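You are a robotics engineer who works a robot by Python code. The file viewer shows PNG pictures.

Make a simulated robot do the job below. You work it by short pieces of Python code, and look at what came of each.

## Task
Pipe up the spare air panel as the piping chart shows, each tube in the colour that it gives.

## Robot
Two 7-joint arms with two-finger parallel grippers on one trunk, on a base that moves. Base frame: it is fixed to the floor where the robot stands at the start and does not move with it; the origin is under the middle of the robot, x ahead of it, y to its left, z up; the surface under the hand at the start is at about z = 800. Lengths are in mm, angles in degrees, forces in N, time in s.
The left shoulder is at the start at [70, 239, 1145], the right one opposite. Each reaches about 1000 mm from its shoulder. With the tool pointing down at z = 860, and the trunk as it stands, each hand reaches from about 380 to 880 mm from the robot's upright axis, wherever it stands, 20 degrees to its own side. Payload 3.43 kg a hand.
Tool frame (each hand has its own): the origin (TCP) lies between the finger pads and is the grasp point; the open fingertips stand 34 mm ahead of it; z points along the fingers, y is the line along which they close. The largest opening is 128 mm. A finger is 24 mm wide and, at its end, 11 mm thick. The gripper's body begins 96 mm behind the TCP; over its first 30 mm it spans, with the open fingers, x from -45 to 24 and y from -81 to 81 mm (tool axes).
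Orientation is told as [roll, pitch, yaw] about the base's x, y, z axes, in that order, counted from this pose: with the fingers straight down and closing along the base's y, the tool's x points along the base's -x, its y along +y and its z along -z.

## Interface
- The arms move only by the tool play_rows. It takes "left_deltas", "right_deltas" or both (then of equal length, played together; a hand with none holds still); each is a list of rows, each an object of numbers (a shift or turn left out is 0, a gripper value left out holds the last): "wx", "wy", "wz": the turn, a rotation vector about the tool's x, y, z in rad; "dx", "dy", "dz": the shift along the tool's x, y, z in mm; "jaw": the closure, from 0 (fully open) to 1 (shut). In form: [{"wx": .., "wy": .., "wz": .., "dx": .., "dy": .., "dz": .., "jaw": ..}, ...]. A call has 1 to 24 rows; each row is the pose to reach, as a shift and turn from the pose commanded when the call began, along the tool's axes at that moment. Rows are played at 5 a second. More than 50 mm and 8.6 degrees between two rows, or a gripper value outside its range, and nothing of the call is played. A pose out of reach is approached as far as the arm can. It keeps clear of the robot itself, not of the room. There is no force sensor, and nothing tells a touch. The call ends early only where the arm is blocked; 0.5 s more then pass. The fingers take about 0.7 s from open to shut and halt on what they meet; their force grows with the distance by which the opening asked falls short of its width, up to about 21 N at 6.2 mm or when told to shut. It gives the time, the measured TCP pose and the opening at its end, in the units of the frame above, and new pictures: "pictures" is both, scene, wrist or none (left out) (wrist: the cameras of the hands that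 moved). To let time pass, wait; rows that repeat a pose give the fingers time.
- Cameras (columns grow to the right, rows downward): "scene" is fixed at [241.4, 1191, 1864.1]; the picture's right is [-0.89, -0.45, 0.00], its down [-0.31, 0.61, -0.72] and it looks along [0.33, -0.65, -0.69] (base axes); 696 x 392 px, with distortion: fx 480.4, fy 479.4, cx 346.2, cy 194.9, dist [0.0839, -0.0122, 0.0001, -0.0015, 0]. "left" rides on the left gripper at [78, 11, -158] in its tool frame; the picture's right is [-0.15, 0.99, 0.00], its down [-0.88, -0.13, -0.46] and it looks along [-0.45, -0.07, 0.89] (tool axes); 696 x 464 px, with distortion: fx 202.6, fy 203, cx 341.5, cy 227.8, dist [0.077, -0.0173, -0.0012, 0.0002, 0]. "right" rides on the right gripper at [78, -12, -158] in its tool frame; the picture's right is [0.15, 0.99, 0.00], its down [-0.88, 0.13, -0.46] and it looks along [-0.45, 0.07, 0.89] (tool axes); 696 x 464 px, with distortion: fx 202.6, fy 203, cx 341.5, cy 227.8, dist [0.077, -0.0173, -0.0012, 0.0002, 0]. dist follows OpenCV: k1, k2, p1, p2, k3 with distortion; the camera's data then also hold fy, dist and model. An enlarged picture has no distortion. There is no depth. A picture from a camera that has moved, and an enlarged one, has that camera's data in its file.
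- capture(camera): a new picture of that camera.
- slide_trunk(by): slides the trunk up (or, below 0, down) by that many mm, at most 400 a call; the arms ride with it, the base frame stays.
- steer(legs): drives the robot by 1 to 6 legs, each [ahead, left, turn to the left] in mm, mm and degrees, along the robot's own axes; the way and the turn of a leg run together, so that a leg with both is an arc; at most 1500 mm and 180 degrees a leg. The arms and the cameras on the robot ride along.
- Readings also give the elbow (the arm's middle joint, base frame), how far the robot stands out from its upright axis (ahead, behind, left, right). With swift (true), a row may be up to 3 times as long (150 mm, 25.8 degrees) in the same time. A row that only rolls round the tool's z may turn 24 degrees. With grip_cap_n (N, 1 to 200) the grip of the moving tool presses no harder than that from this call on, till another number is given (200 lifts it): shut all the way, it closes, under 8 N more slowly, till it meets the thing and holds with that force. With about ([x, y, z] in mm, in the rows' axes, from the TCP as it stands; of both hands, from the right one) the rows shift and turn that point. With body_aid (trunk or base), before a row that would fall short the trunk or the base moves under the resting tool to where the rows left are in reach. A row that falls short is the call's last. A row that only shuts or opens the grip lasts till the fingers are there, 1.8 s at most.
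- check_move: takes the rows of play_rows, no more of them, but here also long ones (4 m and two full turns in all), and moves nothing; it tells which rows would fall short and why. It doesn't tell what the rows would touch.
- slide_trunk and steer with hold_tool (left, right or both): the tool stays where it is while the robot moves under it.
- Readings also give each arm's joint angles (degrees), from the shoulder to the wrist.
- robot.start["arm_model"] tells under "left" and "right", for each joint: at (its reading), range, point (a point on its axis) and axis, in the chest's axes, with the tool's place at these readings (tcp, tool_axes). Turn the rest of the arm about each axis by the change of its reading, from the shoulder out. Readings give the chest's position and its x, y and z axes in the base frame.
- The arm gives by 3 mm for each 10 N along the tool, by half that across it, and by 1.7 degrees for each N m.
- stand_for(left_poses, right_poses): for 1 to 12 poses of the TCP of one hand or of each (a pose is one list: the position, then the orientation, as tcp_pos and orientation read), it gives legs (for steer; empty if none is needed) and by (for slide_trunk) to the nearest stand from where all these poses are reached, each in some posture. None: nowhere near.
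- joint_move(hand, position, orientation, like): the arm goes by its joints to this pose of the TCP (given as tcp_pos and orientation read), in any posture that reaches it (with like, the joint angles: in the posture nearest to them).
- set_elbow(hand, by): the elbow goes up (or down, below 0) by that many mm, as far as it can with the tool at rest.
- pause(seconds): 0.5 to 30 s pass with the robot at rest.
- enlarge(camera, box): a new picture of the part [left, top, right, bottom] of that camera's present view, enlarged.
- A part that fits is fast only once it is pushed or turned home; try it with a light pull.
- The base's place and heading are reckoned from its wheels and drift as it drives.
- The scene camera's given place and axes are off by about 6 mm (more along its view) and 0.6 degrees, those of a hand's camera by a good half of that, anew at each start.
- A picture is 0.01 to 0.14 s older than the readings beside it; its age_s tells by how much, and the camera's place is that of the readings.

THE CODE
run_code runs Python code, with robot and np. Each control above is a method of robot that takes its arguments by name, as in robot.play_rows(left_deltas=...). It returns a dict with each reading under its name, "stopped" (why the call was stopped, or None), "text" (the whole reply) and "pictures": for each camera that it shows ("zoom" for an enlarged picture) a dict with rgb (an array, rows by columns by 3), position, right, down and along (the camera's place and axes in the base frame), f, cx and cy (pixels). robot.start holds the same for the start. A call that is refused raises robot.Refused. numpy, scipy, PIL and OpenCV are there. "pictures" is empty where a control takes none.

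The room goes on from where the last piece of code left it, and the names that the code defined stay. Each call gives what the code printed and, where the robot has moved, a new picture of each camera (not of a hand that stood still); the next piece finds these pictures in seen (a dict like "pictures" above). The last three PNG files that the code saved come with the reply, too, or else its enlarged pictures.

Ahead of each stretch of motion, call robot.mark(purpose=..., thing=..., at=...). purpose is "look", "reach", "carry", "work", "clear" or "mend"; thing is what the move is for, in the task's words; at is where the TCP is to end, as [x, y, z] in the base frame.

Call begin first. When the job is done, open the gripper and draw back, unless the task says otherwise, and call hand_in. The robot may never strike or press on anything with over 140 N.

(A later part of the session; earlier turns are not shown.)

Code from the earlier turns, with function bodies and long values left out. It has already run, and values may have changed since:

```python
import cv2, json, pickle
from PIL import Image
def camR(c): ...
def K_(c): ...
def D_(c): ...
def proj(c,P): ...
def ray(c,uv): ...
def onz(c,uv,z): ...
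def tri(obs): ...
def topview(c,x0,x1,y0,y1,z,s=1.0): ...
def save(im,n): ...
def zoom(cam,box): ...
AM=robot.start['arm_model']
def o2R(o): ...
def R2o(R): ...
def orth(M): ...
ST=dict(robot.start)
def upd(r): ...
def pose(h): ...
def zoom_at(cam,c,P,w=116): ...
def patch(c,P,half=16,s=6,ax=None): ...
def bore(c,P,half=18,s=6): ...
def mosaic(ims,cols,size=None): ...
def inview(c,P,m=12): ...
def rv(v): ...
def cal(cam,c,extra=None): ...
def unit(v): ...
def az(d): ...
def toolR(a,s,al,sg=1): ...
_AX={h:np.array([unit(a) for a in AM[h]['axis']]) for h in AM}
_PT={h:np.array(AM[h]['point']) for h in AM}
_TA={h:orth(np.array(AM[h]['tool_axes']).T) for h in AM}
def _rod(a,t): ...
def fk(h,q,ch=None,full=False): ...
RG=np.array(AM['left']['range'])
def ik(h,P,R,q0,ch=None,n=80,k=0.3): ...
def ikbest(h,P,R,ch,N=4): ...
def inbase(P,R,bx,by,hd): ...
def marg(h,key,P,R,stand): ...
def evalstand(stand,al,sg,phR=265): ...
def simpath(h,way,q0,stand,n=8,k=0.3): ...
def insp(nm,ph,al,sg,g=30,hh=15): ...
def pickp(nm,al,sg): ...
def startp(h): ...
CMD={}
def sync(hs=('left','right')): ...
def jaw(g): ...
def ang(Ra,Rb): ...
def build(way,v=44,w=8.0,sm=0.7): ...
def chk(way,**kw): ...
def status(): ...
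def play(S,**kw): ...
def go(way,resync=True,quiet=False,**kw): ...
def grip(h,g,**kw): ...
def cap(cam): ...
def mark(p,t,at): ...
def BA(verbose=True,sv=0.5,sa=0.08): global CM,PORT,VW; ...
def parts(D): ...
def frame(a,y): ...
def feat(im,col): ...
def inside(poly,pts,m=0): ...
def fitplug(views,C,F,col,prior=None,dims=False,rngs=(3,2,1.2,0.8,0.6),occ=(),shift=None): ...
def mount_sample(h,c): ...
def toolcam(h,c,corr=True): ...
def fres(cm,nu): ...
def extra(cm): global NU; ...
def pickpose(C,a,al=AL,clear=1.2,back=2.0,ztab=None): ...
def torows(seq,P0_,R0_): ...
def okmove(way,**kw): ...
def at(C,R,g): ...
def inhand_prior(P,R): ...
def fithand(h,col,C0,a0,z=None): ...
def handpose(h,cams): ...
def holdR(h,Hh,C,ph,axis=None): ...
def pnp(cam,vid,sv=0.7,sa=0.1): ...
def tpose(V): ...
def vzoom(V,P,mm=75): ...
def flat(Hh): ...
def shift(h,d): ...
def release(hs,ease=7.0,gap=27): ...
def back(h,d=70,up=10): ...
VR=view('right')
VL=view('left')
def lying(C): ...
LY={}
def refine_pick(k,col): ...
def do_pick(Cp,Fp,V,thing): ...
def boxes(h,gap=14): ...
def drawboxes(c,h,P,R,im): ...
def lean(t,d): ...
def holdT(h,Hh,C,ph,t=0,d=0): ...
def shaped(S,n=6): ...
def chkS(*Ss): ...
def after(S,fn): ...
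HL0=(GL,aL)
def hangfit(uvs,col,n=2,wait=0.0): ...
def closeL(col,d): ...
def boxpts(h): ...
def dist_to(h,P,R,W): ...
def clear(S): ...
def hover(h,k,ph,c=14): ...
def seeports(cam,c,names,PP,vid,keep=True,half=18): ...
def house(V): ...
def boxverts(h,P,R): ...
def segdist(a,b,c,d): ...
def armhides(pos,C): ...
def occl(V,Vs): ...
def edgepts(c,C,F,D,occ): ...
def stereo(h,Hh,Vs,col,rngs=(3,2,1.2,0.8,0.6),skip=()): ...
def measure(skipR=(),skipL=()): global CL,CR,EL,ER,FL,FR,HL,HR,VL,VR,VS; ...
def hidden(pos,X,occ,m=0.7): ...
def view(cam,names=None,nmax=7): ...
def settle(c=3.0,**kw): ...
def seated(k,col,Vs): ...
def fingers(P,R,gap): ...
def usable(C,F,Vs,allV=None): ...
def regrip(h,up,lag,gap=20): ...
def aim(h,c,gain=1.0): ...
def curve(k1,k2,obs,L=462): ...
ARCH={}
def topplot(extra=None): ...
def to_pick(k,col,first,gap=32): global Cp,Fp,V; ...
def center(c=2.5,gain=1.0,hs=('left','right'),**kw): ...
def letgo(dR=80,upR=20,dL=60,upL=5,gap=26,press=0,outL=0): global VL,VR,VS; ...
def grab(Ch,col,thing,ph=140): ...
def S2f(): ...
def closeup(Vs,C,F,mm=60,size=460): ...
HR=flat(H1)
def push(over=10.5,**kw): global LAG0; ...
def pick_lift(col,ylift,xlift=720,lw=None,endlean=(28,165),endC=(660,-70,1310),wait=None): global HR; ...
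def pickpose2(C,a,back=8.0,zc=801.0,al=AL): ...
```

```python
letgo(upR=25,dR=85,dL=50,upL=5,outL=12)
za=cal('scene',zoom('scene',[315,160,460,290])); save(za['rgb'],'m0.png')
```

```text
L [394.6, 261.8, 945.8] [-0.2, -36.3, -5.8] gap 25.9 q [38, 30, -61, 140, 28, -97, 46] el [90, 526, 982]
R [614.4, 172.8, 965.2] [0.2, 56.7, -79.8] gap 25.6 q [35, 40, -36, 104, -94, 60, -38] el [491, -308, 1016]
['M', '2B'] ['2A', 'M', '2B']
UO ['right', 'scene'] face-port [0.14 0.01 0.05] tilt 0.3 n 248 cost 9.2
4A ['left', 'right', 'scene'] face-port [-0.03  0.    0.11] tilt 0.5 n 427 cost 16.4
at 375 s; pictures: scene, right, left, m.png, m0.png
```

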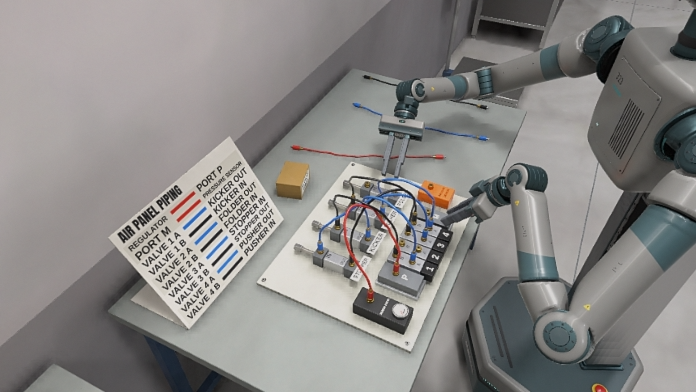

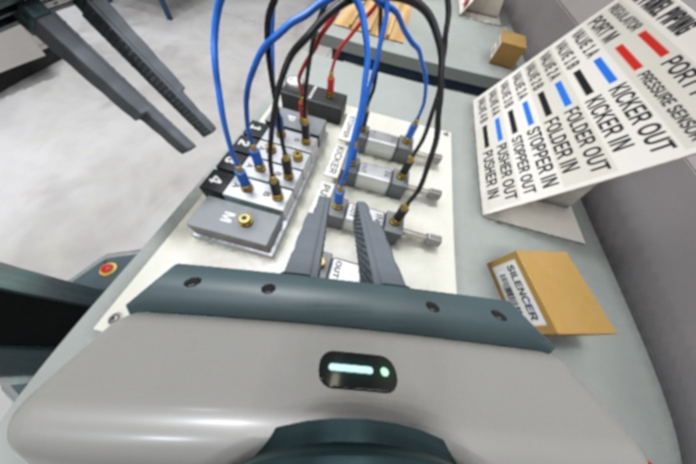

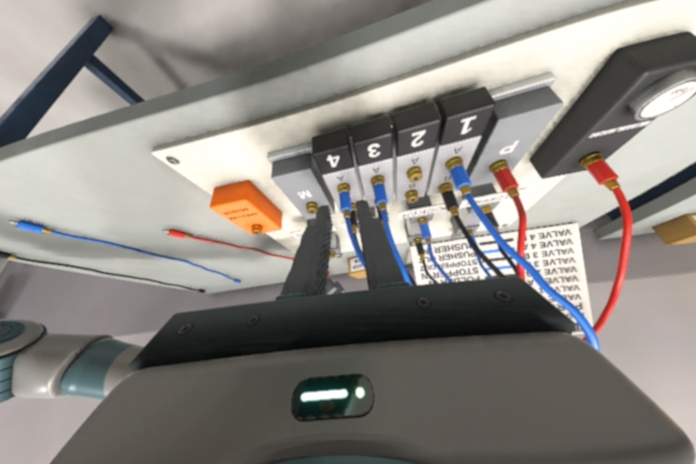

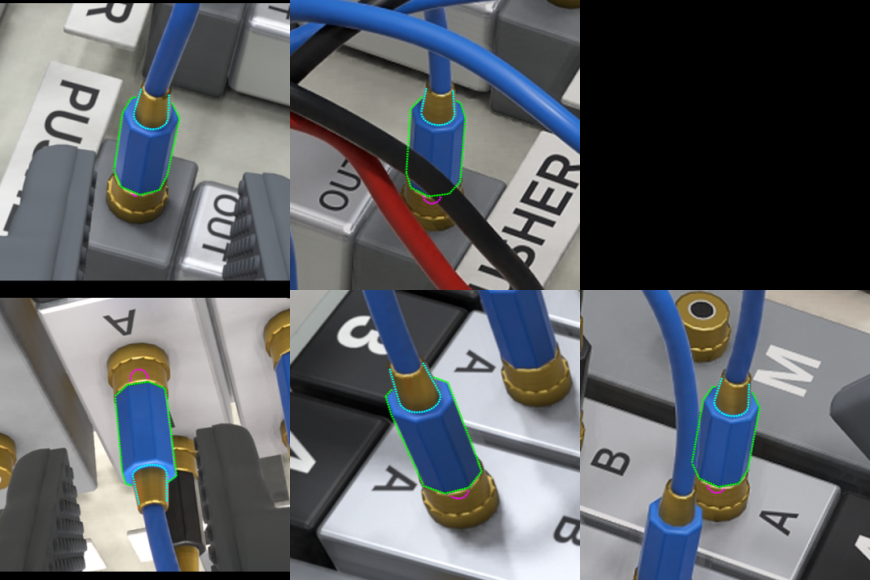

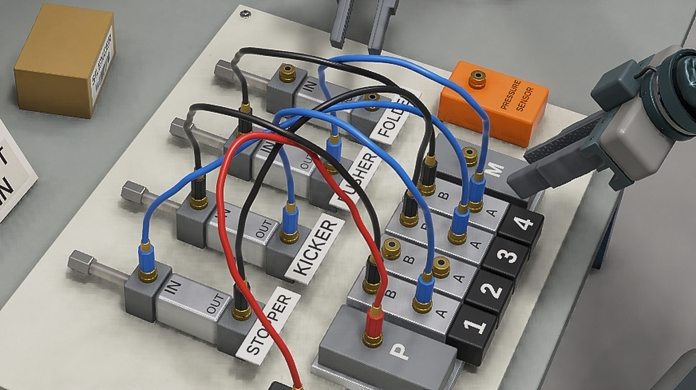

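```python
cr=cal('right',VR['c'],VR['e']); cl=cal('left',VL['c'],VL['e'])
ARCH['4A']=curve('4A','UO',[(za,[(485,150),(487,120),(460,95),(410,70),(355,58),(325,68),(325,100)]),(cr,[(225,130),(215,60),(218,5),(360,5),(367,60),(357,130),(345,180)])])
ARCH['4B']=curve('4B','UI',[(za,[(432,130),(418,95),(370,75),(310,58),(255,50),(236,62),(243,90)]),(cr,[(275,160),(277,100),(290,55),(330,10),(410,0),(437,30),(443,80),(428,150),(410,195)])])
ARCH['3A']=curve('3A','SI',[(za,[(464,190),(460,150),(430,112),(370,100),(300,122),(230,155),(165,195),(148,230)]),(cr,[(250,130),(247,90),(265,45),(320,5),(385,3),(410,40),(425,80)])])
ARCH['3B']=curve('3B','SO',[(za,[(415,165),(420,135),(405,98),(360,90),(300,118),(260,165),(243,235)]),(cr,[(282,150),(275,100),(268,50),(272,5),(378,30),(374,80)]),(cl,[(480,252),(500,278)])])
ARCH['1A']=curve('1A','KO',[(za,[(430,250),(420,200),(385,150),(320,114),(285,115),(278,140),(290,185)]),(cl,[(480,208),(520,252),(570,305),(595,342)]),(cr,[(365,110),(378,50),(386,8)])])
ARCH['1B']=curve('1B','KI',[(za,[(375,240),(360,195),(310,150),(255,118),(200,106),(190,125),(197,160)]),(cr,[(305,90),(312,40),(322,5),(448,10),(443,70),(425,135)]),(cl,[(465,230),(497,275)])])
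save(topplot(),'m.png')
```

```text
4A UO res 15.2 [[457, 255, 899], [462, 245, 947], [500, 246, 976], [535, 241, 998], [526, 209, 1038], [544, 204, 1078], [581, 226, 1085], [602, 246, 1050], [604, 257, 1000], [604, 266, 947]]
4B UI res 16.4 [[505, 255, 899], [509, 264, 951], [517, 289, 996], [539, 316, 1032], [581, 320, 1058], [625, 298, 1066], [655, 262, 1050], [660, 233, 1011], [653, 230, 967], [679, 249, 941]]
3A SI res 1.2 [[456, 300, 899], [461, 300, 945], [477, 307, 989], [503, 325, 1021], [534, 354, 1038], [563, 391, 1043], [592, 424, 1033], [626, 447, 1010], [659, 461, 979], [681, 469, 940]]
3B SO res 4.8 [[504, 300, 899], [503, 302, 947], [497, 313, 993], [498, 335, 1034], [522, 364, 1062], [555, 397, 1066], [578, 432, 1046], [589, 454, 1008], [599, 445, 962], [602, 448, 923]]
1A KO res 2.0 [[456, 390, 899], [453, 400, 944], [453, 416, 989], [462, 430, 1033], [489, 435, 1070], [531, 432, 1083], [572, 422, 1067], [595, 407, 1031], [600, 390, 987], [598, 377, 942]]
1B KI res 1.8 [[504, 390, 899], [505, 398, 945], [509, 415, 989], [524, 435, 1028], [557, 445, 1058], [602, 446, 1068], [643, 437, 1055], [671, 419, 1023], [686, 396, 984], [692, 379, 941]]
at 375 s; pictures: m.png
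```

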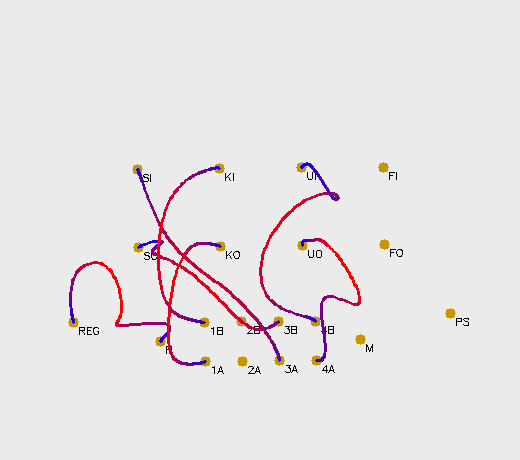

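```python
LY['k4']=LY['k4n']; to_pick('k4','black',[0,-100,30])
```

```text
23 rows; every row is in reach
22 rows t 380.2 {'right': ([1.5, -0.1, -2.6], np.float64(0.35))}
L [394.5, 261.5, 946.0] [-0.2, -36.3, -5.8] gap 25.9 q [38, 30, -60, 140, 28, -96, 46] el [84, 528, 985]
R [550.3, -499.7, 870.5] [-0.4, -35.0, 179.2] gap 31.6 q [2, 88, -35, 78, -76, 91, 13] el [399, -543, 1242]
k4 moved [ 1.27 -2.52  0.03] az 180.2 n 129 cost 10.0 cam-tcp [-0.08 -1.61 -1.29]
at 380 s; pictures: scene, right, m.png
```

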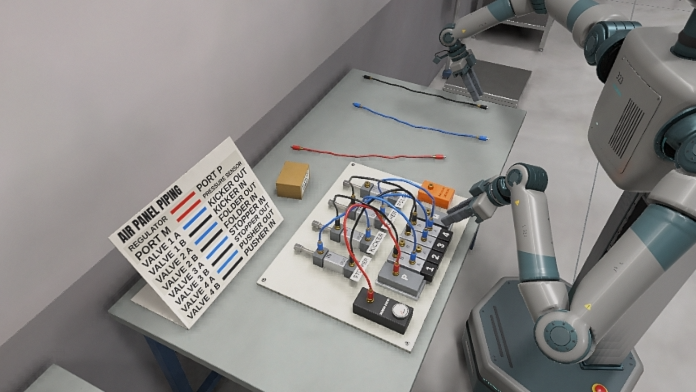

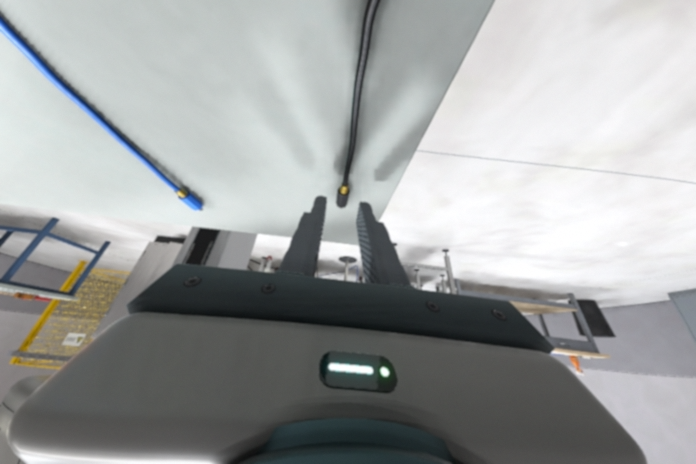

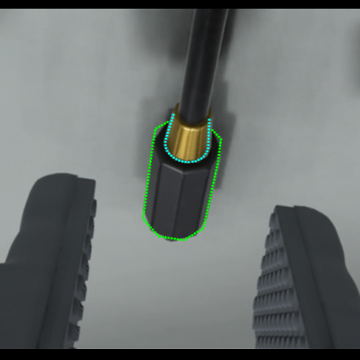

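```python
LW=[holdR('left',HL0,[410,175,972],170),holdR('left',HL0,[425,135,978],158),holdR('left',HL0,[440,115,980],150),holdR('left',HL0,[468,90,978],143)]
pick_lift('black',-480,xlift=710,lw=LW)
```

```text
5 rows t 381.7 {'right': ([-0.4, 3.4, -0.5], np.float64(0.21))}
right gap 13.5
expected in tool [ 2.25  1.91 33.36] pose [ 525.64 -499.26  835.84] [   0.09  -35.09 -179.95]
[21, 18] every row is in reach
L [478.0, 84.0, 1001.1] [0.1, -38.0, -40.1] gap 55.8 q [54, 10, -68, 124, 46, -86, 27] el [236, 450, 1034]
R [652.6, -98.9, 1328.8] [37.8, 42.5, -60.7] gap 13.4 q [10, 106, 8, 117, -52, 46, -53] el [377, -536, 1401]
at 392 s; pictures: scene, right, left
```

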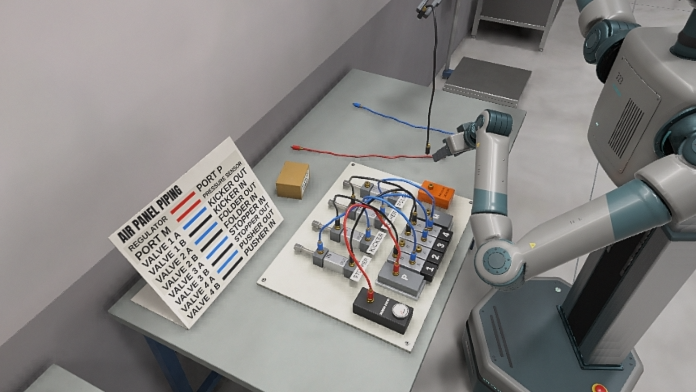

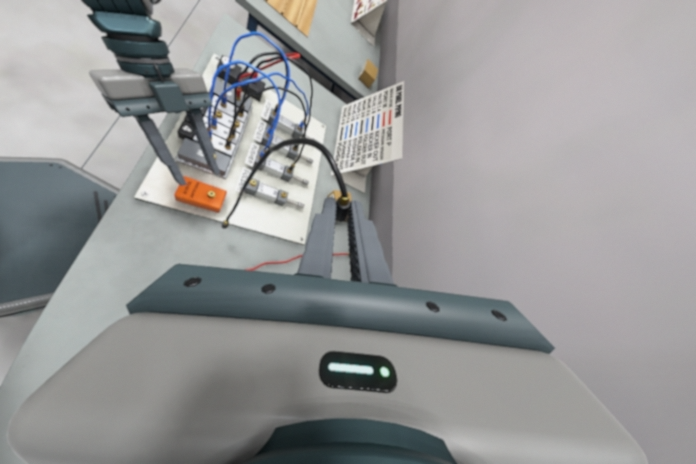

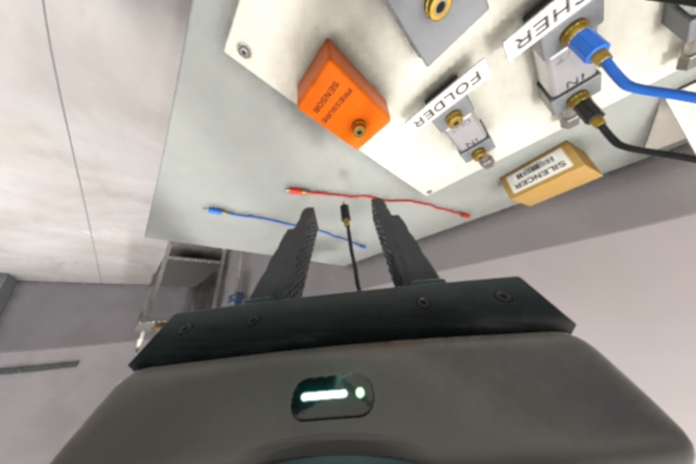

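```python
Cs=hangfit({'scene':(428,150),'right':(225,224),'left':(345,212)},'black',n=3)
```

```text
rough [565.71   0.98 916.65] [3.6, 2.2, 3.0]
[578.01   7.98 913.56] [3.0, 1.5, 2.7] fit [578.02   8.36 914.15] [ 0.01 -0.   -1.  ] sh [-2.1  -2.14 -1.05 -1.91 -2.67 -0.49]
[582.31  13.5  912.84] [0.4, 0.5, 0.2] fit [581.88  15.44 915.01] [ 0.01  0.02 -1.  ] sh [ 0.44 -0.85  0.75  0.57 -1.28 -0.55]
[581.98  13.4  912.38] [0.5, 0.5, 0.2] fit [581.65  15.48 914.62] [ 0.02  0.02 -1.  ] sh [ 0.66 -0.7   1.02  0.8  -1.4  -0.52]
at 399 s; pictures: m.png
```

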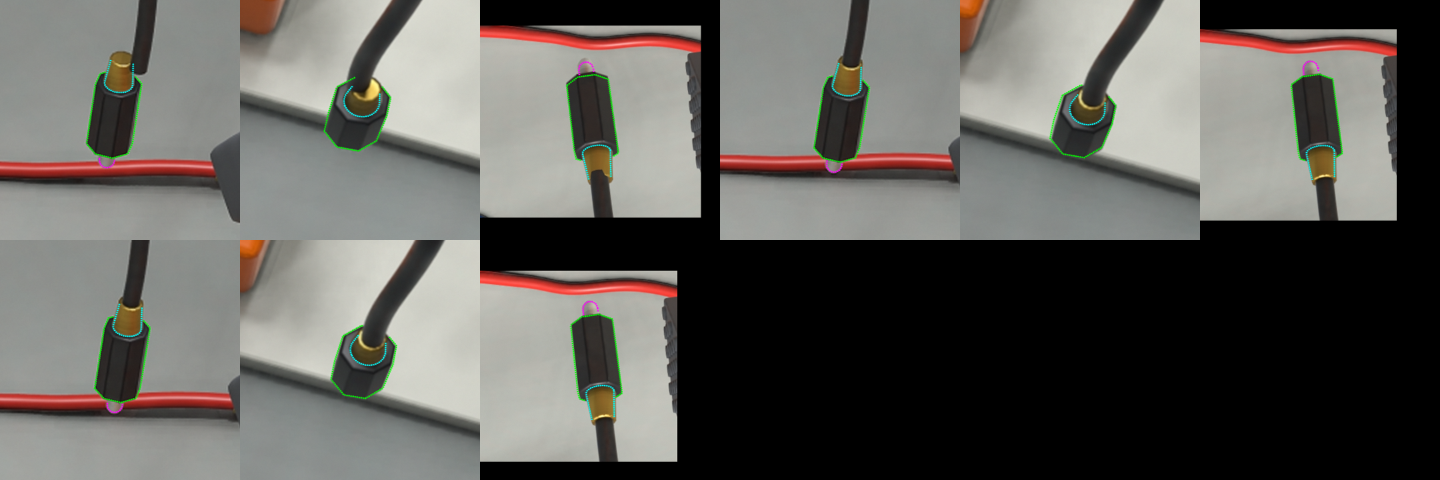

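```python
HL=grab(np.array([580.5,14.5,914.5]),'black','black tube, second plug'); save(np.array(Image.open('m.png')),'m0.png')
if HL is not None:
    sync(); JOB=dict(R='FI',L='2B',phR=272,phL=179,col='black')
    way=[{'left':holdR('left',HL,[545,40,990],146),'right':holdT('right',HR,[668,-30,1305],270,26,168)},
     {'left':holdR('left',HL,[440,170,1105],160),'right':holdT('right',HR,[675,120,1245],270,15,165)},
     {'left':holdR('left',HL,[432,340,1105],170),'right':holdT('right',HR,[675,245,1180],272,6,150)}]
    S1=build(way,v=40); clear(S1)
    def S2f(): return build([{'left':holdR('left',HL,[442,345,950],179),'right':holdR('right',HR,[682,225,1090],272),'v':32},
     {'left':hover('left','2B',179,30),'right':holdR('right',HR,[690,185,990],272),'v':26},
     {'left':hover('left','2B',179,24),'right':hover('right','FI',272,28),'v':26},{'left':hover('left','2B',179,12),'right':hover('right','FI',272,12),'v':7}])
    S2=after(S1,S2f); clear(S2)
    if chkS(S1,S2):
        mark('carry','black tube to FOLDER IN and valve 2 B',S2['right'][-1][0]); play(S1); status(); measure()
```

```text
7 rows; every row is in reach
7 rows t 403.6 {'left': ([-0.5, -0.6, -1.5], np.float64(0.09))}
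expected along -0.1 across 2.2; seen along -0.3, across 1.2, y 2.7 150
gap 14.0
left [ 2.1   0.03 26.96] 38.0 along 1.2 across 2.0
hand clearance, plug distance: [(264, 399), (253, 375), (242, 348), (234, 325), (227, 306), (227, 292), (228, 282), (227, 277), (229, 275), (231, 273), (234, 271), (234, 270), (234, 271), (234, 271)]
hand clearance, plug distance: [(235, 273), (239, 277), (244, 283), (250, 289), (255, 295), (257, 296), (249, 289), (238, 277), (229, 267), (220, 259), (214, 254), (211, 253), (212, 254), (212, 255), (213, 256), (213, 256), (213, 256)]
[14, 17] right hand would fall short: row 20, 21, 22, 23, 24 (row 20: joint 1, 2 at its end (1 is at the shoulder); short by 30.0 mm and 0.0 degrees; another posture of the arm reaches the last pose; with body_aid the robot looks for a place from which the rows are in reach)
at 408 s; pictures: scene, left, m.png, m0.png
```

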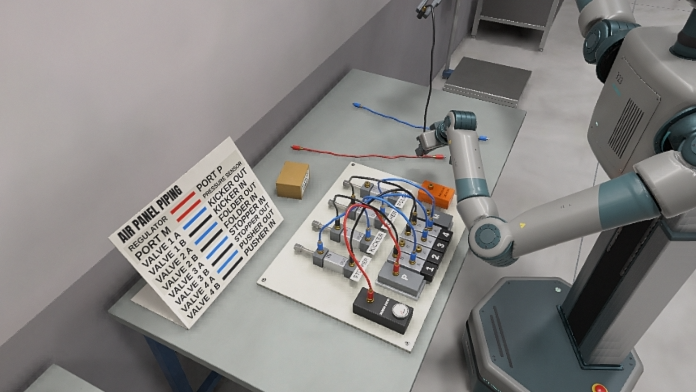

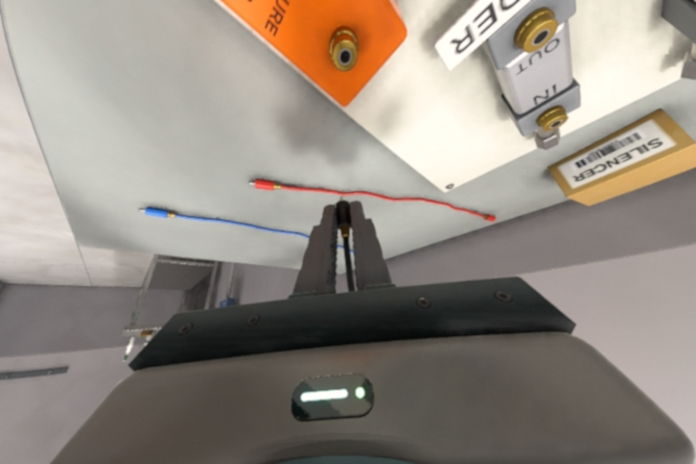

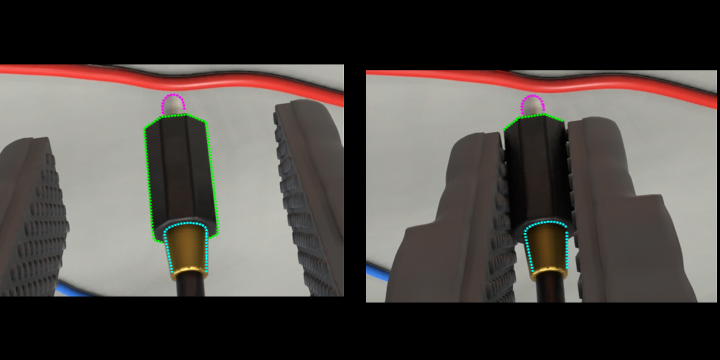

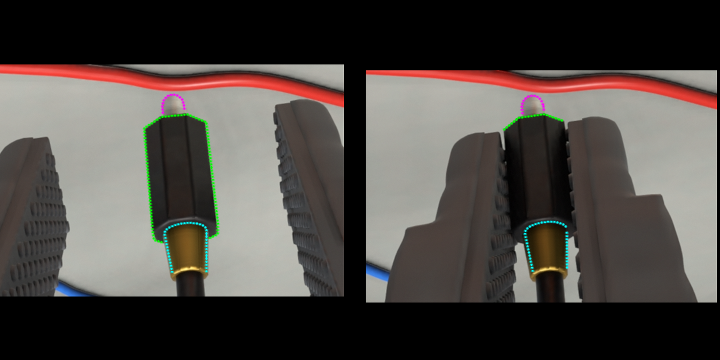

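```python
mark('carry','black tube to FOLDER IN and valve 2 B',S2['right'][-1][0])
r=upd(robot.set_elbow(hand='right',by=-160)); print(r['stopped']); status(); sync()
S1=build(way,v=40); S2=after(S1,S2f); ok=chkS(S1,S2)
```

```text
None
L [568.3, 22.3, 938.6] [0.0, -38.0, -40.1] gap 14.0 q [53, 0, -72, 102, 42, -75, 19] el [273, 381, 1022]
R [650.8, -99.0, 1328.1] [37.6, 42.5, -60.8] gap 13.4 q [-50, 94, 81, 117, -65, 62, -41] el [417, -532, 1312]
[14, 17] right hand would fall short: row 20, 21, 22, 23, 24 (row 20: joint 1, 2 at its end (1 is at the shoulder); short by 23.0 mm and 0.0 degrees; another posture of the arm reaches the last pose; with body_aid the robot looks for a place from which the rows are in reach)
at 411 s; pictures: scene
```

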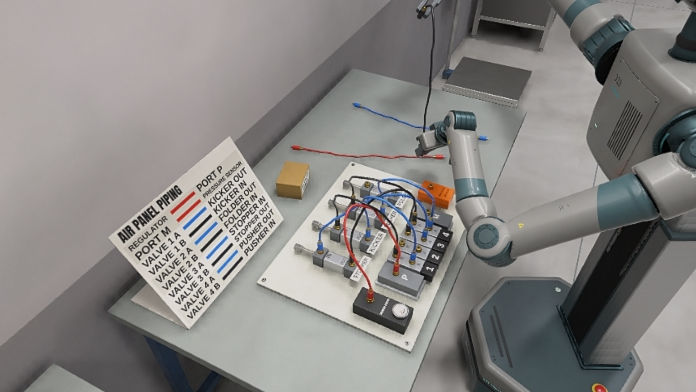

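```python
q0=np.array(ST['right_joint angles']); CLp=pose('left')[0]
for Ct in([660,-70,1310],[665,-35,1290],[668,0,1275]):
    Pt,Rt=holdT('right',HR,Ct,270,26,168)
    for seed in([59,83,-24,117,-68,66,-41],[75,80,-45,117,-62,62,-35]):
        q1,e,m=ik('right',Pt,Rt,seed,k=0.0)
        W=[fk('right',q0+(q1-q0)*t,full=True) for t in np.linspace(0,1,11)]
        dev=max(np.linalg.norm(w[0]-(W[0][0]+(W[-1][0]-W[0][0])*t)) for w,t in zip(W,np.linspace(0,1,11)))
        print(Ct,q1.round(),'err %.1f dev %.0f'%(e,dev),'max plug dist %.0f'%max(np.linalg.norm(w[0]+w[1]@HR[0]-CLp) for w in W),'max rot %.0f'%max(ang(w[1],Rt) for w in W),'elbow',W[-1][2][3].round())
```

```text
[660, -70, 1310] [ 62.  81. -24. 116. -70.  71. -37.] err 0.0 dev 48 max plug dist 407 max rot 6 elbow [ 454. -514. 1256.]
[660, -70, 1310] [ 78.  84. -43. 116. -67.  66. -39.] err 0.0 dev 39 max plug dist 405 max rot 5 elbow [ 442. -524. 1278.]
[665, -35, 1290] [ 62.  76. -26. 118. -76.  70. -33.] err 0.0 dev 66 max plug dist 402 max rot 8 elbow [ 478. -492. 1240.]
[665, -35, 1290] [ 77.  80. -45. 118. -72.  64. -35.] err 0.0 dev 53 max plug dist 399 max rot 6 elbow [ 463. -507. 1270.]
[668, 0, 1275] [ 63.  71. -28. 119. -81.  70. -29.] err 0.0 dev 86 max plug dist 399 max rot 10 elbow [ 501. -465. 1224.]
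[668, 0, 1275] [ 77.  76. -47. 119. -78.  62. -30.] err 0.0 dev 69 max plug dist 397 max rot 8 elbow [ 486. -485. 1262.]
at 411 s; pictures: none, as the robot has not moved
```

```python
Pt,Rt=holdT('right',HR,[665,-35,1290],270,26,168)
r=upd(robot.joint_move(hand='right',position=[float(x) for x in Pt],orientation=[float(x) for x in R2o(Rt)],like=[77,80,-45,118,-72,64,-35])); print(r['stopped']); status(); sync()
way=[{'left':holdR('left',HL,[545,40,990],146),'right':holdT('right',HR,[668,-5,1290],270,24,168)}]+way[1:]
S1=build(way,v=40); S2=after(S1,S2f)
if chkS(S1,S2): play(S1); status(); measure()
```

```text
Traceback (most recent call last):
  File "code124", line 3, in <module>
    r=upd(robot.joint_move(hand='right',position=[float(x) for x in Pt],orientation=[float(x) for x in R2o(Rt)],like=[77,80,-45,118,-72,64,-35])); print(r['stopped']); status(); sync()
          ~~~~~~~~~~~~~~~~^^^^^^^^^^^^^^^^^^^^^^^^^^^^^^^^^^^^^^^^^^^^^^^^^^^^^^^^^^^^^^^^^^^^^^^^^^^^^^^^^^^^^^^^^^^^^^^^^^^^^^^^^^^^^^^^^^^^^^
Refused: it found no way there; nothing moved
at 413 s; pictures: scene
```

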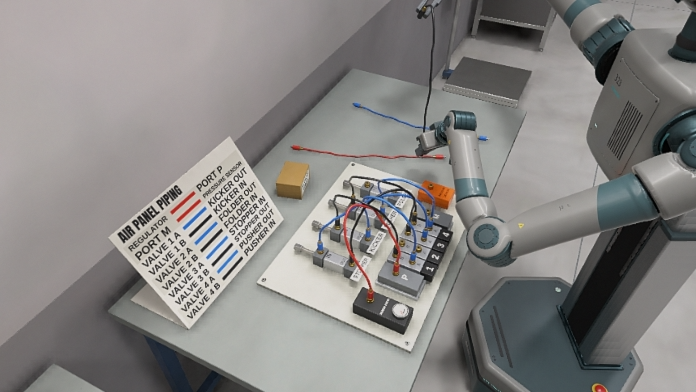

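```python
q0=np.array(ST['right_joint angles']); CAND=[]
for Ct in([660,-70,1310],[640,-110,1300],[650,-90,1270],[665,-35,1290],[668,0,1240],[620,-120,1280]):
    Pt,Rt=holdT('right',HR,Ct,270,26,168)
    for seed in([75,80,-45,117,-62,62,-35],[30,85,0,117,-68,66,-41],[0,85,30,117,-68,66,-41],[-40,85,70,117,-68,66,-41]):
        q1,e,m=ik('right',Pt,Rt,seed,k=0.0)
        W=[fk('right',q0+(q1-q0)*t,full=True) for t in np.linspace(0,1,11)]
        sink=min(W[0][0][2],W[-1][0][2])-min(w[0][2] for w in W)
        dev=max(np.linalg.norm(w[0]-(W[0][0]+(W[-1][0]-W[0][0])*t)) for w,t in zip(W,np.linspace(0,1,11)))
        print(Ct,q1.round().astype(int).tolist(),'e %.0f dev %.0f sink %.0f'%(e,dev,sink),'dist %.0f'%max(np.linalg.norm(w[0]+w[1]@HR[0]-CLp) for w in W),'elbow',W[-1][2][3].round())
```

```text
[660, -70, 1310] [78, 84, -43, 116, -67, 66, -39] e 0 dev 39 sink 7 dist 405 elbow [ 442. -524. 1278.]
[660, -70, 1310] [55, 76, -13, 116, -72, 76, -35] e 0 dev 59 sink 11 dist 410 elbow [ 469. -500. 1233.]
[660, -70, 1310] [0, 99, 25, 116, -57, 53, -47] e 0 dev 11 sink 0 dist 395 elbow [ 404. -541. 1351.]
[660, -70, 1310] [-39, 95, 69, 116, -62, 60, -42] e 0 dev 0 sink 0 dist 395 elbow [ 423. -535. 1312.]
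[640, -110, 1300] [74, 93, -43, 118, -60, 63, -46] e 0 dev 11 sink 0 dist 400 elbow [ 390. -558. 1291.]
[640, -110, 1300] [18, 84, 20, 118, -65, 71, -41] e 0 dev 21 sink 0 dist 403 elbow [ 415. -543. 1248.]
[640, -110, 1300] [3, 87, 33, 118, -64, 68, -43] e 0 dev 12 sink 0 dist 399 elbow [ 405. -549. 1263.]
[640, -110, 1300] [-38, 88, 71, 118, -62, 65, -44] e 0 dev 2 sink 0 dist 395 elbow [ 398. -553. 1276.]
[650, -90, 1270] [71, 91, -45, 120, -63, 58, -45] e 0 dev 14 sink 0 dist 395 elbow [ 399. -552. 1286.]
[650, -90, 1270] [18, 85, 13, 120, -68, 64, -42] e 0 dev 21 sink 0 dist 395 elbow [ 415. -542. 1251.]
[650, -90, 1270] [0, 88, 28, 120, -65, 61, -44] e 0 dev 10 sink 0 dist 395 elbow [ 406. -548. 1270.]
[650, -90, 1270] [-41, 89, 68, 120, -64, 59, -45] e 0 dev 2 sink 0 dist 395 elbow [ 402. -551. 1278.]
[665, -35, 1290] [77, 80, -45, 118, -72, 64, -35] e 0 dev 53 sink 6 dist 399 elbow [ 463. -507. 1270.]
[665, -35, 1290] [56, 72, -16, 118, -78, 75, -32] e 0 dev 78 sink 13 dist 404 elbow [ 490. -476. 1215.]
[665, -35, 1290] [-7, 105, 23, 118, -55, 43, -48] e 0 dev 23 sink 0 dist 395 elbow [ 411. -525. 1389.]
[665, -35, 1290] [-42, 98, 66, 118, -65, 53, -40] e 0 dev 1 sink 0 dist 395 elbow [ 437. -522. 1326.]
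[668, 0, 1240] [73, 78, -49, 121, -79, 57, -32] e 0 dev 62 sink 0 dist 395 elbow [ 474. -496. 1257.]
[668, 0, 1240] [52, 70, -20, 121, -85, 69, -30] e 0 dev 87 sink 4 dist 395 elbow [ 494. -467. 1195.]
[668, 0, 1240] [-15, 110, 22, 121, -58, 30, -47] e 0 dev 31 sink 0 dist 395 elbow [ 429. -503. 1410.]
[668, 0, 1240] [-46, 100, 62, 121, -72, 44, -36] e 0 dev 5 sink 0 dist 395 elbow [ 452. -510. 1330.]
[620, -120, 1280] [71, 98, -45, 122, -57, 57, -49] e 0 dev 14 sink 0 dist 395 elbow [ 354. -574. 1303.]
[620, -120, 1280] [19, 74, 27, 122, -71, 82, -36] e 0 dev 43 sink 0 dist 404 elbow [ 429. -521. 1179.]
[620, -120, 1280] [4, 80, 36, 122, -67, 74, -40] e 0 dev 24 sink 0 dist 397 elbow [ 405. -545. 1212.]
[620, -120, 1280] [-38, 84, 72, 122, -63, 66, -43] e 0 dev 4 sink 0 dist 395 elbow [ 381. -563. 1252.]
at 413 s; pictures: none, as the robot has not moved
```

```python
done=False
for Ct,like in(([650,-90,1270],[18,85,13,120,-68,64,-42]),([640,-110,1300],[18,84,20,118,-65,71,-41]),([660,-70,1310],[55,76,-13,116,-72,76,-35]),([620,-120,1280],[4,80,36,122,-67,74,-40])):
    Pt,Rt=holdT('right',HR,Ct,270,26,168)
    try:
        r=upd(robot.joint_move(hand='right',position=[float(x) for x in Pt],orientation=[float(x) for x in R2o(Rt)],like=like)); print(Ct,r['stopped']); done=True; break
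    except robot.Refused as e: print(Ct,e)
status(); sync()
if done:
    way=[{'left':holdR('left',HL,[545,40,990],146),'right':holdT('right',HR,[660,-40,1285],270,24,168)}]+way[1:]
    S1=build(way,v=40); S2=after(S1,S2f); ok=chkS(S1,S2)
```

```text
[650, -90, 1270] None
L [568.4, 22.0, 938.9] [0.1, -38.0, -40.1] gap 14.0 q [53, 0, -72, 102, 42, -75, 19] el [272, 382, 1023]
R [641.8, -117.2, 1288.2] [36.8, 44.6, -60.6] gap 13.4 q [21, 109, -10, 120, -44, 41, -63] el [350, -551, 1407]
[14, 17] every row is in reach
at 420 s; pictures: scene, right
```

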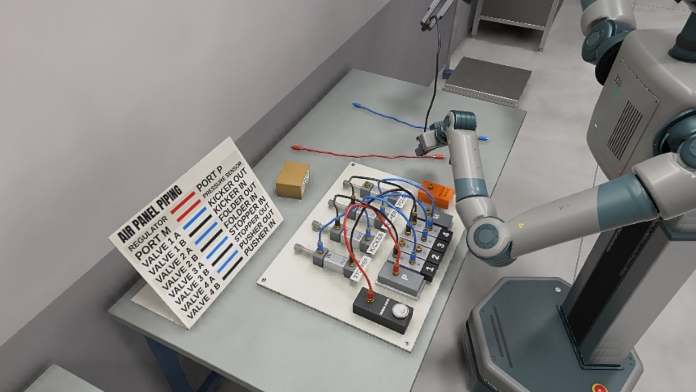

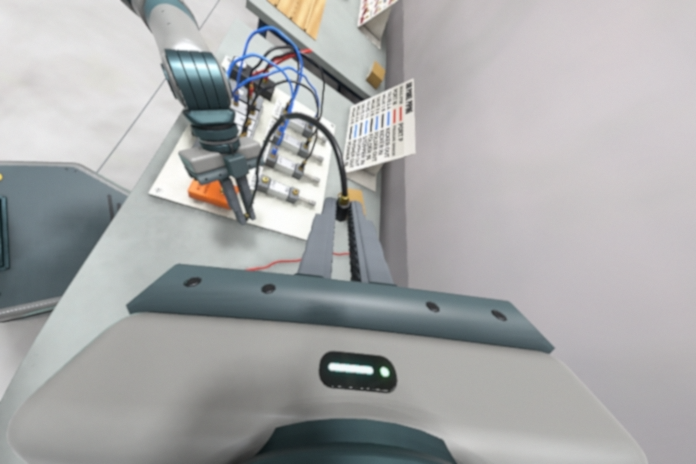

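```python
status()
print(JOB)
```

```text
L [568.4, 22.0, 938.9] [0.1, -38.0, -40.1] gap 14.0 q [53, 0, -72, 102, 42, -75, 19] el [272, 382, 1023]
R [641.8, -117.2, 1288.2] [36.8, 44.6, -60.6] gap 13.4 q [21, 109, -10, 120, -44, 41, -63] el [350, -551, 1407]
{'R': 'FI', 'L': '2B', 'phR': 272, 'phL': 179, 'col': 'black'}
at 420 s; pictures: none, as the robot has not moved
```

```python
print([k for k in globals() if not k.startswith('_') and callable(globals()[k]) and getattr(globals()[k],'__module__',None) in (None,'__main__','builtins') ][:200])
chkS(S1,S2f()); clear(S1)
for i in range(0,len(S1['right']),3): print(i,S1['left'][i][0].round(),S1['right'][i][0].round())
print(robot.start['arm_model']['right'])
c=cap('scene'); save(c['rgb'],'m.png')
```

```text
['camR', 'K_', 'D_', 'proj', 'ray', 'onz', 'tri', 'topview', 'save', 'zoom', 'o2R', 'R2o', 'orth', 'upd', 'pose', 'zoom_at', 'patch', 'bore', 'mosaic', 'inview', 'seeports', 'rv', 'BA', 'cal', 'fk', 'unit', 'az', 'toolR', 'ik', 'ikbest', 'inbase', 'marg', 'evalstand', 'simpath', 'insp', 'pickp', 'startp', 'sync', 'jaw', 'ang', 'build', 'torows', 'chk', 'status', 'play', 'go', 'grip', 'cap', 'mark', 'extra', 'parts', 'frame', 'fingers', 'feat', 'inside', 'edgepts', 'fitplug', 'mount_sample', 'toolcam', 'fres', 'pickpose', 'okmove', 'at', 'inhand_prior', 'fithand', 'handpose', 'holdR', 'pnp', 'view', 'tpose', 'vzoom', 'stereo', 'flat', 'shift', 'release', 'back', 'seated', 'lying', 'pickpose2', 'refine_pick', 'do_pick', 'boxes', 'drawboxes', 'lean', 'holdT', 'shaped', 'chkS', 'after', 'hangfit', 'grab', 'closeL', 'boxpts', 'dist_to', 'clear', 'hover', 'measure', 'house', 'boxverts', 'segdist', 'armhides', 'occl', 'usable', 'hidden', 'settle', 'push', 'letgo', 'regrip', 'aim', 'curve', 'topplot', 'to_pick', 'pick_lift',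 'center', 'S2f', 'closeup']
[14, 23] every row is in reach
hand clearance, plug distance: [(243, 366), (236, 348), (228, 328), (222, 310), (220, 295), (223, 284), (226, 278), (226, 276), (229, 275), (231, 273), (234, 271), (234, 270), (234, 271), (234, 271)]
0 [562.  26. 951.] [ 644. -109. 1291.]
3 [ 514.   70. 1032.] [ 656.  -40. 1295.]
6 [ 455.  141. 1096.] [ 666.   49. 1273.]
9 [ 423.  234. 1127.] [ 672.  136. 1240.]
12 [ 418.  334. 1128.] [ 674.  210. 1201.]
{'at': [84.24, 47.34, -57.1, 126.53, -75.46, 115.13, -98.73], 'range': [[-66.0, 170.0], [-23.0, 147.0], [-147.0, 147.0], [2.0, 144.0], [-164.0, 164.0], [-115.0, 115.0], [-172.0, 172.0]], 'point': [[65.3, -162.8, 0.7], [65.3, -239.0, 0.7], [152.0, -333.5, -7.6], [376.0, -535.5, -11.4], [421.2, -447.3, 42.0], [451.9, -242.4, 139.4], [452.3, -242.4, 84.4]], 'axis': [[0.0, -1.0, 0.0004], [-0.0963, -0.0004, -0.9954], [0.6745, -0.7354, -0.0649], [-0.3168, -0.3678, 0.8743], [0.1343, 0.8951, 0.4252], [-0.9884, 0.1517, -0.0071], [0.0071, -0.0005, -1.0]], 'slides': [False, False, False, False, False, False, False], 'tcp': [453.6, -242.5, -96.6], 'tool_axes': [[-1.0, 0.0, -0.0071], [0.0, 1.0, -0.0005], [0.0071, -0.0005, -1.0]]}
at 422 s; pictures: scene, m.png
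```

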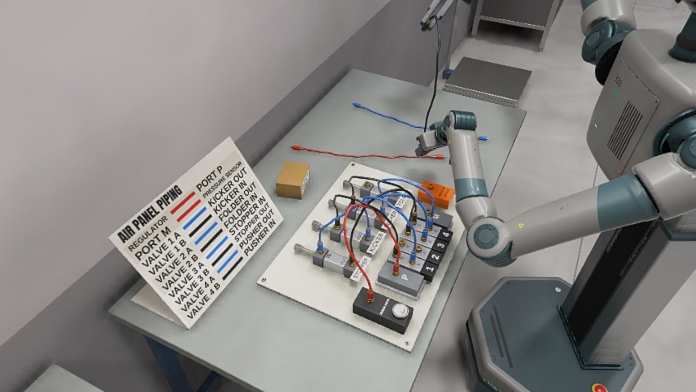

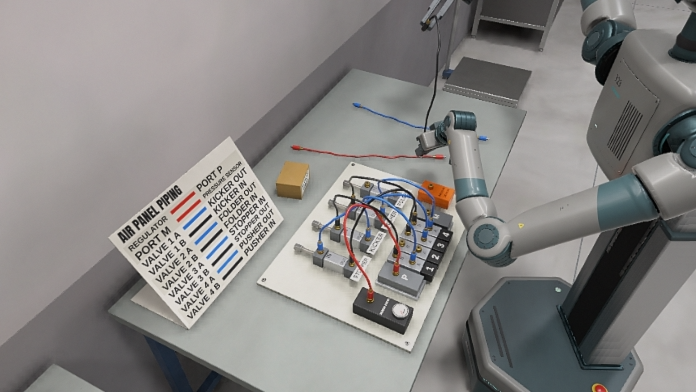

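```python
mark('carry','black tube to valve 2B and FOLDER IN',hover('right','FI',272,12)[0])
play(S1); status(); measure(); chkS(S2f())
```

```text
L [416.4, 342.0, 1126.6] [0.1, -37.9, -10.1] gap 14.0 q [67, 40, -52, 138, 64, -94, 47] el [120, 623, 1154]
R [678.4, 216.4, 1197.2] [8.8, 53.8, -81.2] gap 13.4 q [-53, 140, 44, 102, -22, 18, -56] el [550, -270, 1460]
['2B', '2A'] [-0.1   0.11  0.02 -0.02 -0.01 -0.01] ['2A', '2B', 'M', 'PS', 'FO', 'FI'] [-0.78  0.11  0.95 -0.1  -0.   -0.03]
right ['right', 'scene'] g [ 0.76 -0.5  34.81] angle 55.2 sd [0.14 0.21 0.28] n 158 cost 7.8 axis [0.094, -0.014, -0.995]
left ['left', 'right', 'scene'] g [ 1.96  0.   27.32] angle 36.5 sd [0.15 0.13 0.13] n 209 cost 7.0 axis [0.018, -0.024, -1.0]
tip-port R [-11.26  71.14 292.06] L [-72.98  -6.48 218.75] | lag R [ 4.68 -1.92 -0.31] L [-1.6  -0.85 -0.37]
[17] right hand would fall short: row 12, 13, 14, 15, 16, 17 (row 12: joint 1, 2 at its end (1 is at the shoulder); short by 18.0 mm and 0.0 degrees; another posture of the arm reaches the last pose; with body_aid the robot looks for a place from which the rows are in reach)
at 426 s; pictures: scene, right, left, m.png
```

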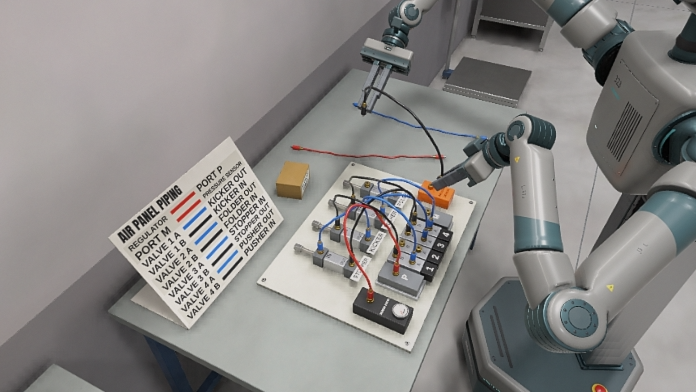

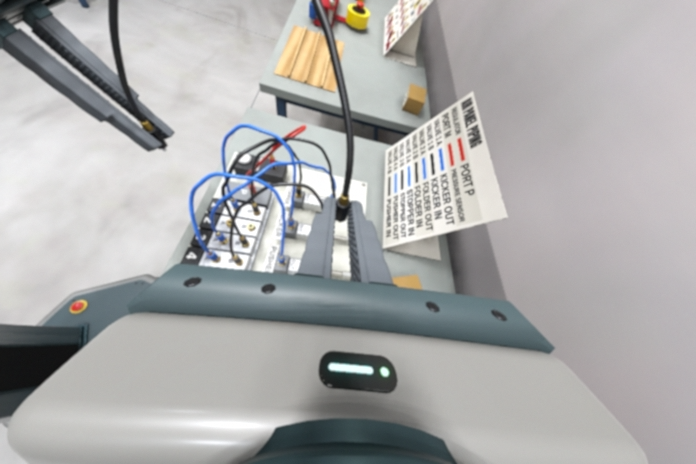

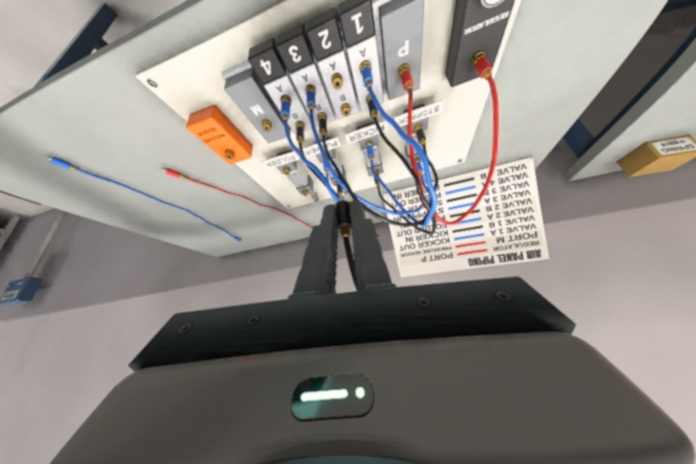

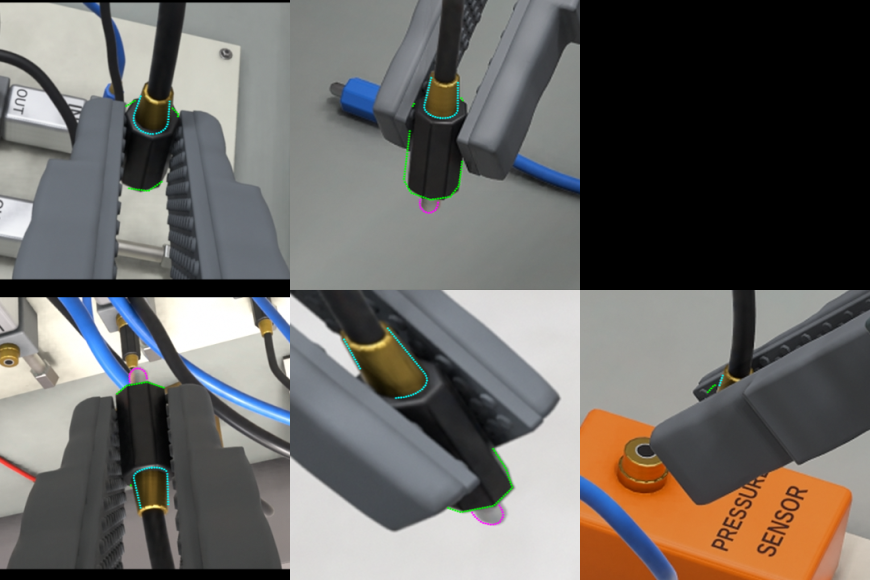

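```python
ch0=np.array(ST['chest position']); qR=np.array(ST['right_joint angles']); qL=np.array(ST['left_joint angles'])
CA=np.array(ST['chest axes']).T
def fk2(h,q,dz=0,full=False):
    m=AM[h]; R=np.eye(3); t=np.zeros(3); pts=[];axs=[]
    for i in range(7):
        a=_AX[h][i];p=_PT[h][i]; pts.append(R@p+t); axs.append(R@a)
        Ri=_rod(a,np.radians(q[i]-m['at'][i])); t=t+R@(p-Ri@p); R=R@Ri
    ch=ch0+[0,0,dz]
    P=CA@(R@np.array(m['tcp'])+t)+ch; RR=CA@R@_TA[h]
    return (P,RR,np.array(pts)@CA.T+ch,np.array(axs)@CA.T) if full else (P,RR)
print(fk2('right',qR)[0],pose('right')[0],fk2('left',qL)[0],pose('left')[0])
OFF={h:pose(h)[0]-fk2(h,q)[0] for h,q in(('right',qR),('left',qL))}
def ik2(h,P,R,q0,dz=0,n=60,k=0.3,lim=True):
    q=np.array(q0,float); mid=RG.mean(1); hr=(RG[:,1]-RG[:,0])/2; P=P-OFF[h]
    for it in range(n):
        p,Rc,pts,axs=fk2(h,q,dz,True)
        e=np.r_[(P-p)/300,cv2.Rodrigues(R@Rc.T)[0].ravel()]
        J=np.vstack([np.cross(axs,p-pts).T/300,axs.T]); Jp=J.T@np.linalg.inv(J@J.T+1e-4*np.eye(6))
        g=-((q-mid)/hr)**7
        dq=Jp@e+(np.eye(7)-Jp@J)@g*(k if it<n-8 else 0); dq*=min(1,0.2/max(1e-9,np.abs(dq).max()))
        q=q+np.degrees(dq)
        if lim: q=np.clip(q,RG[:,0],RG[:,1])
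    p,Rc=fk2(h,q,dz); err=np.linalg.norm(P-p)+300*np.linalg.norm(cv2.Rodrigues(R@Rc.T)[0])
    return q,err,np.min(np.minimum(q-RG[:,0],RG[:,1]-q))
S2=S2f()
for dz in (0,-40,-80,-120):
    print('dz',dz)
    for h,q in(('right',qR),('left',qL)):
        seq=[CMD[h]]+[s[:2] for s in S2[h][::4]]+[S2[h][-1][:2],(S2[h][-1][0]-[0,0,32],S2[h][-1][1])]
        for P,R in seq:
            q,e,m=ik2(h,P,R,q,dz); print('   ',h[0],P.round(),q.round().astype(int),'e %.0f m %.0f'%(e,m))
```

```text
[ 674.97  216.14 1201.32] [ 678.4  216.4 1197.2] [ 412.99  342.03 1128.89] [ 416.4  342.  1126.6]
dz 0
    r [ 674.  217. 1198.] [-53 140  44 102 -24  18 -54] e 0 m 7
    r [ 675.  215. 1191.] [-53 140  44 102 -22  18 -56] e 0 m 7
    r [ 682.  200. 1125.] [-58 140  40 101   1  16 -81] e 0 m 7
    r [ 689.  168. 1039.] [ -65  139   34  100   28   17 -114] e 0 m 1
    r [694. 145. 946.] [ -66  141   28   96   53   22 -143] e 117 m 0
    r [694. 143. 917.] [ -66  143   26   95   60   24 -151] e 160 m 0
    r [694. 143. 917.] [ -66  143   26   95   60   24 -151] e 160 m 0
    r [694. 143. 885.] [ -66  145   24   94   66   27 -158] e 211 m 0
    l [ 417.  343. 1128.] [ 87  47 -77 138  66 -76  55] e 0 m 6
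    l [ 418.  343. 1116.] [ 90  47 -83 138  64 -73  58] e 0 m 6
    l [ 426.  345. 1002.] [ 76  44 -88 136  44 -75  65] e 0 m 8
    l [471. 345. 949.] [ 68  40 -86 127  39 -73  62] e 0 m 17
    l [489. 345. 933.] [ 66  38 -84 123  38 -72  59] e 0 m 21
    l [489. 345. 921.] [ 63  38 -83 122  36 -72  58] e 0 m 22
    l [489. 345. 921.] [ 63  38 -83 122  36 -72  58] e 0 m 22
    l [489. 345. 889.] [ 58  37 -82 119  33 -70  56] e 0 m 25
dz -40
    r [ 674.  217. 1198.] [-50 140  47 101 -28  23 -48] e 0 m 7
    r [ 675.  215. 1191.] [-51 140  47 101 -27  22 -50] e 0 m 7
    r [ 682.  200. 1125.] [-55 139  41 101  -8  19 -70] e 0 m 8
    r [ 689.  168. 1039.] [ -61  138   35  101   17   18 -101] e 0 m 5
    r [694. 145. 946.] [ -66  139   30   98   42   20 -132] e 51 m 0
    r [694. 143. 917.] [ -66  141   28   97   50   22 -140] e 97 m 0
    r [694. 143. 917.] [ -66  141   28   97   50   22 -140] e 97 m 0
    r [694. 143. 885.] [ -66  142   26   95   58   24 -149] e 148 m 0
    l [ 417.  343. 1128.] [ 94  47 -77 137  73 -76  55] e 0 m 7
    l [ 418.  343. 1116.] [ 97  47 -83 137  71 -72  57] e 0 m 7
    l [ 426.  345. 1002.] [ 83  44 -89 138  50 -75  67] e 0 m 6
    l [471. 345. 949.] [ 75  40 -88 129  44 -74  64] e 0 m 15
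    l [489. 345. 933.] [ 72  38 -86 125  43 -73  61] e 0 m 19
    l [489. 345. 921.] [ 70  38 -85 124  41 -73  60] e 0 m 20
    l [489. 345. 921.] [ 69  38 -85 124  41 -73  60] e 0 m 20
    l [489. 345. 889.] [ 65  38 -84 122  37 -72  59] e 0 m 22
dz -80
    r [ 674.  217. 1198.] [-48 140  50  99 -30  27 -44] e 0 m 7
    r [ 675.  215. 1191.] [-49 139  50  99 -30  27 -45] e 0 m 8
    r [ 682.  200. 1125.] [-52 139  43 100 -14  23 -62] e 0 m 8
    r [ 689.  168. 1039.] [-57 137  36 102   7  19 -89] e 0 m 9
    r [694. 145. 946.] [ -65  138   31  100   31   19 -119] e 0 m 1
    r [694. 143. 917.] [ -66  139   30   98   39   20 -128] e 30 m 0
    r [694. 143. 917.] [ -66  139   30   98   39   20 -128] e 30 m 0
    r [694. 143. 885.] [ -66  140   29   97   47   21 -138] e 84 m 0
    l [ 417.  343. 1128.] [100  47 -77 135  79 -76  54] e 0 m 9
    l [ 418.  343. 1116.] [103  47 -83 135  77 -72  56] e 0 m 9
    l [ 426.  345. 1002.] [ 90  45 -89 138  57 -75  67] e 0 m 6
    l [471. 345. 949.] [ 82  40 -89 130  50 -74  65] e 0 m 14
    l [489. 345. 933.] [ 79  38 -88 126  48 -73  63] e 0 m 18
    l [489. 345. 921.] [ 77  38 -87 126  46 -73  62] e 0 m 18
    l [489. 345. 921.] [ 76  38 -87 126  46 -74  62] e 0 m 18
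    l [489. 345. 889.] [ 71  38 -86 125  42 -73  61] e 0 m 19
dz -120
    r [ 674.  217. 1198.] [-47 140  53  96 -32  32 -40] e 0 m 7
    r [ 675.  215. 1191.] [-47 139  53  96 -31  32 -41] e 0 m 8
    r [ 682.  200. 1125.] [-50 138  46  99 -19  27 -55] e 0 m 9
    r [ 689.  168. 1039.] [-53 137  37 101  -2  22 -78] e 0 m 10
    r [694. 145. 946.] [ -60  137   32  101   21   19 -107] e 0 m 6
    r [694. 143. 917.] [ -63  137   31  100   29   19 -116] e 0 m 3
    r [694. 143. 917.] [ -63  137   31  100   29   19 -117] e 0 m 3
    r [694. 143. 885.] [ -66  138   30   99   36   20 -126] e 16 m 0
    l [ 417.  343. 1128.] [106  46 -77 132  85 -76  52] e 0 m 12
    l [ 418.  343. 1116.] [109  47 -83 133  84 -73  54] e 0 m 11
    l [ 426.  345. 1002.] [ 97  44 -89 137  64 -74  67] e 0 m 7
    l [471. 345. 949.] [ 88  40 -89 130  56 -74  66] e 0 m 14
    l [489. 345. 933.] [ 85  39 -88 127  54 -73  64] e 0 m 17
    l [489. 345. 921.] [ 83  39 -88 127  52 -74  64] e 0 m 17
    l [489. 345. 921.] [ 83  39 -88 127  52 -74  64] e 0 m 17
    l [489. 345. 889.] [ 78  38 -87 126  48 -73  63] e 0 m 18
at 426 s; pictures: none, as the robot has not moved
```

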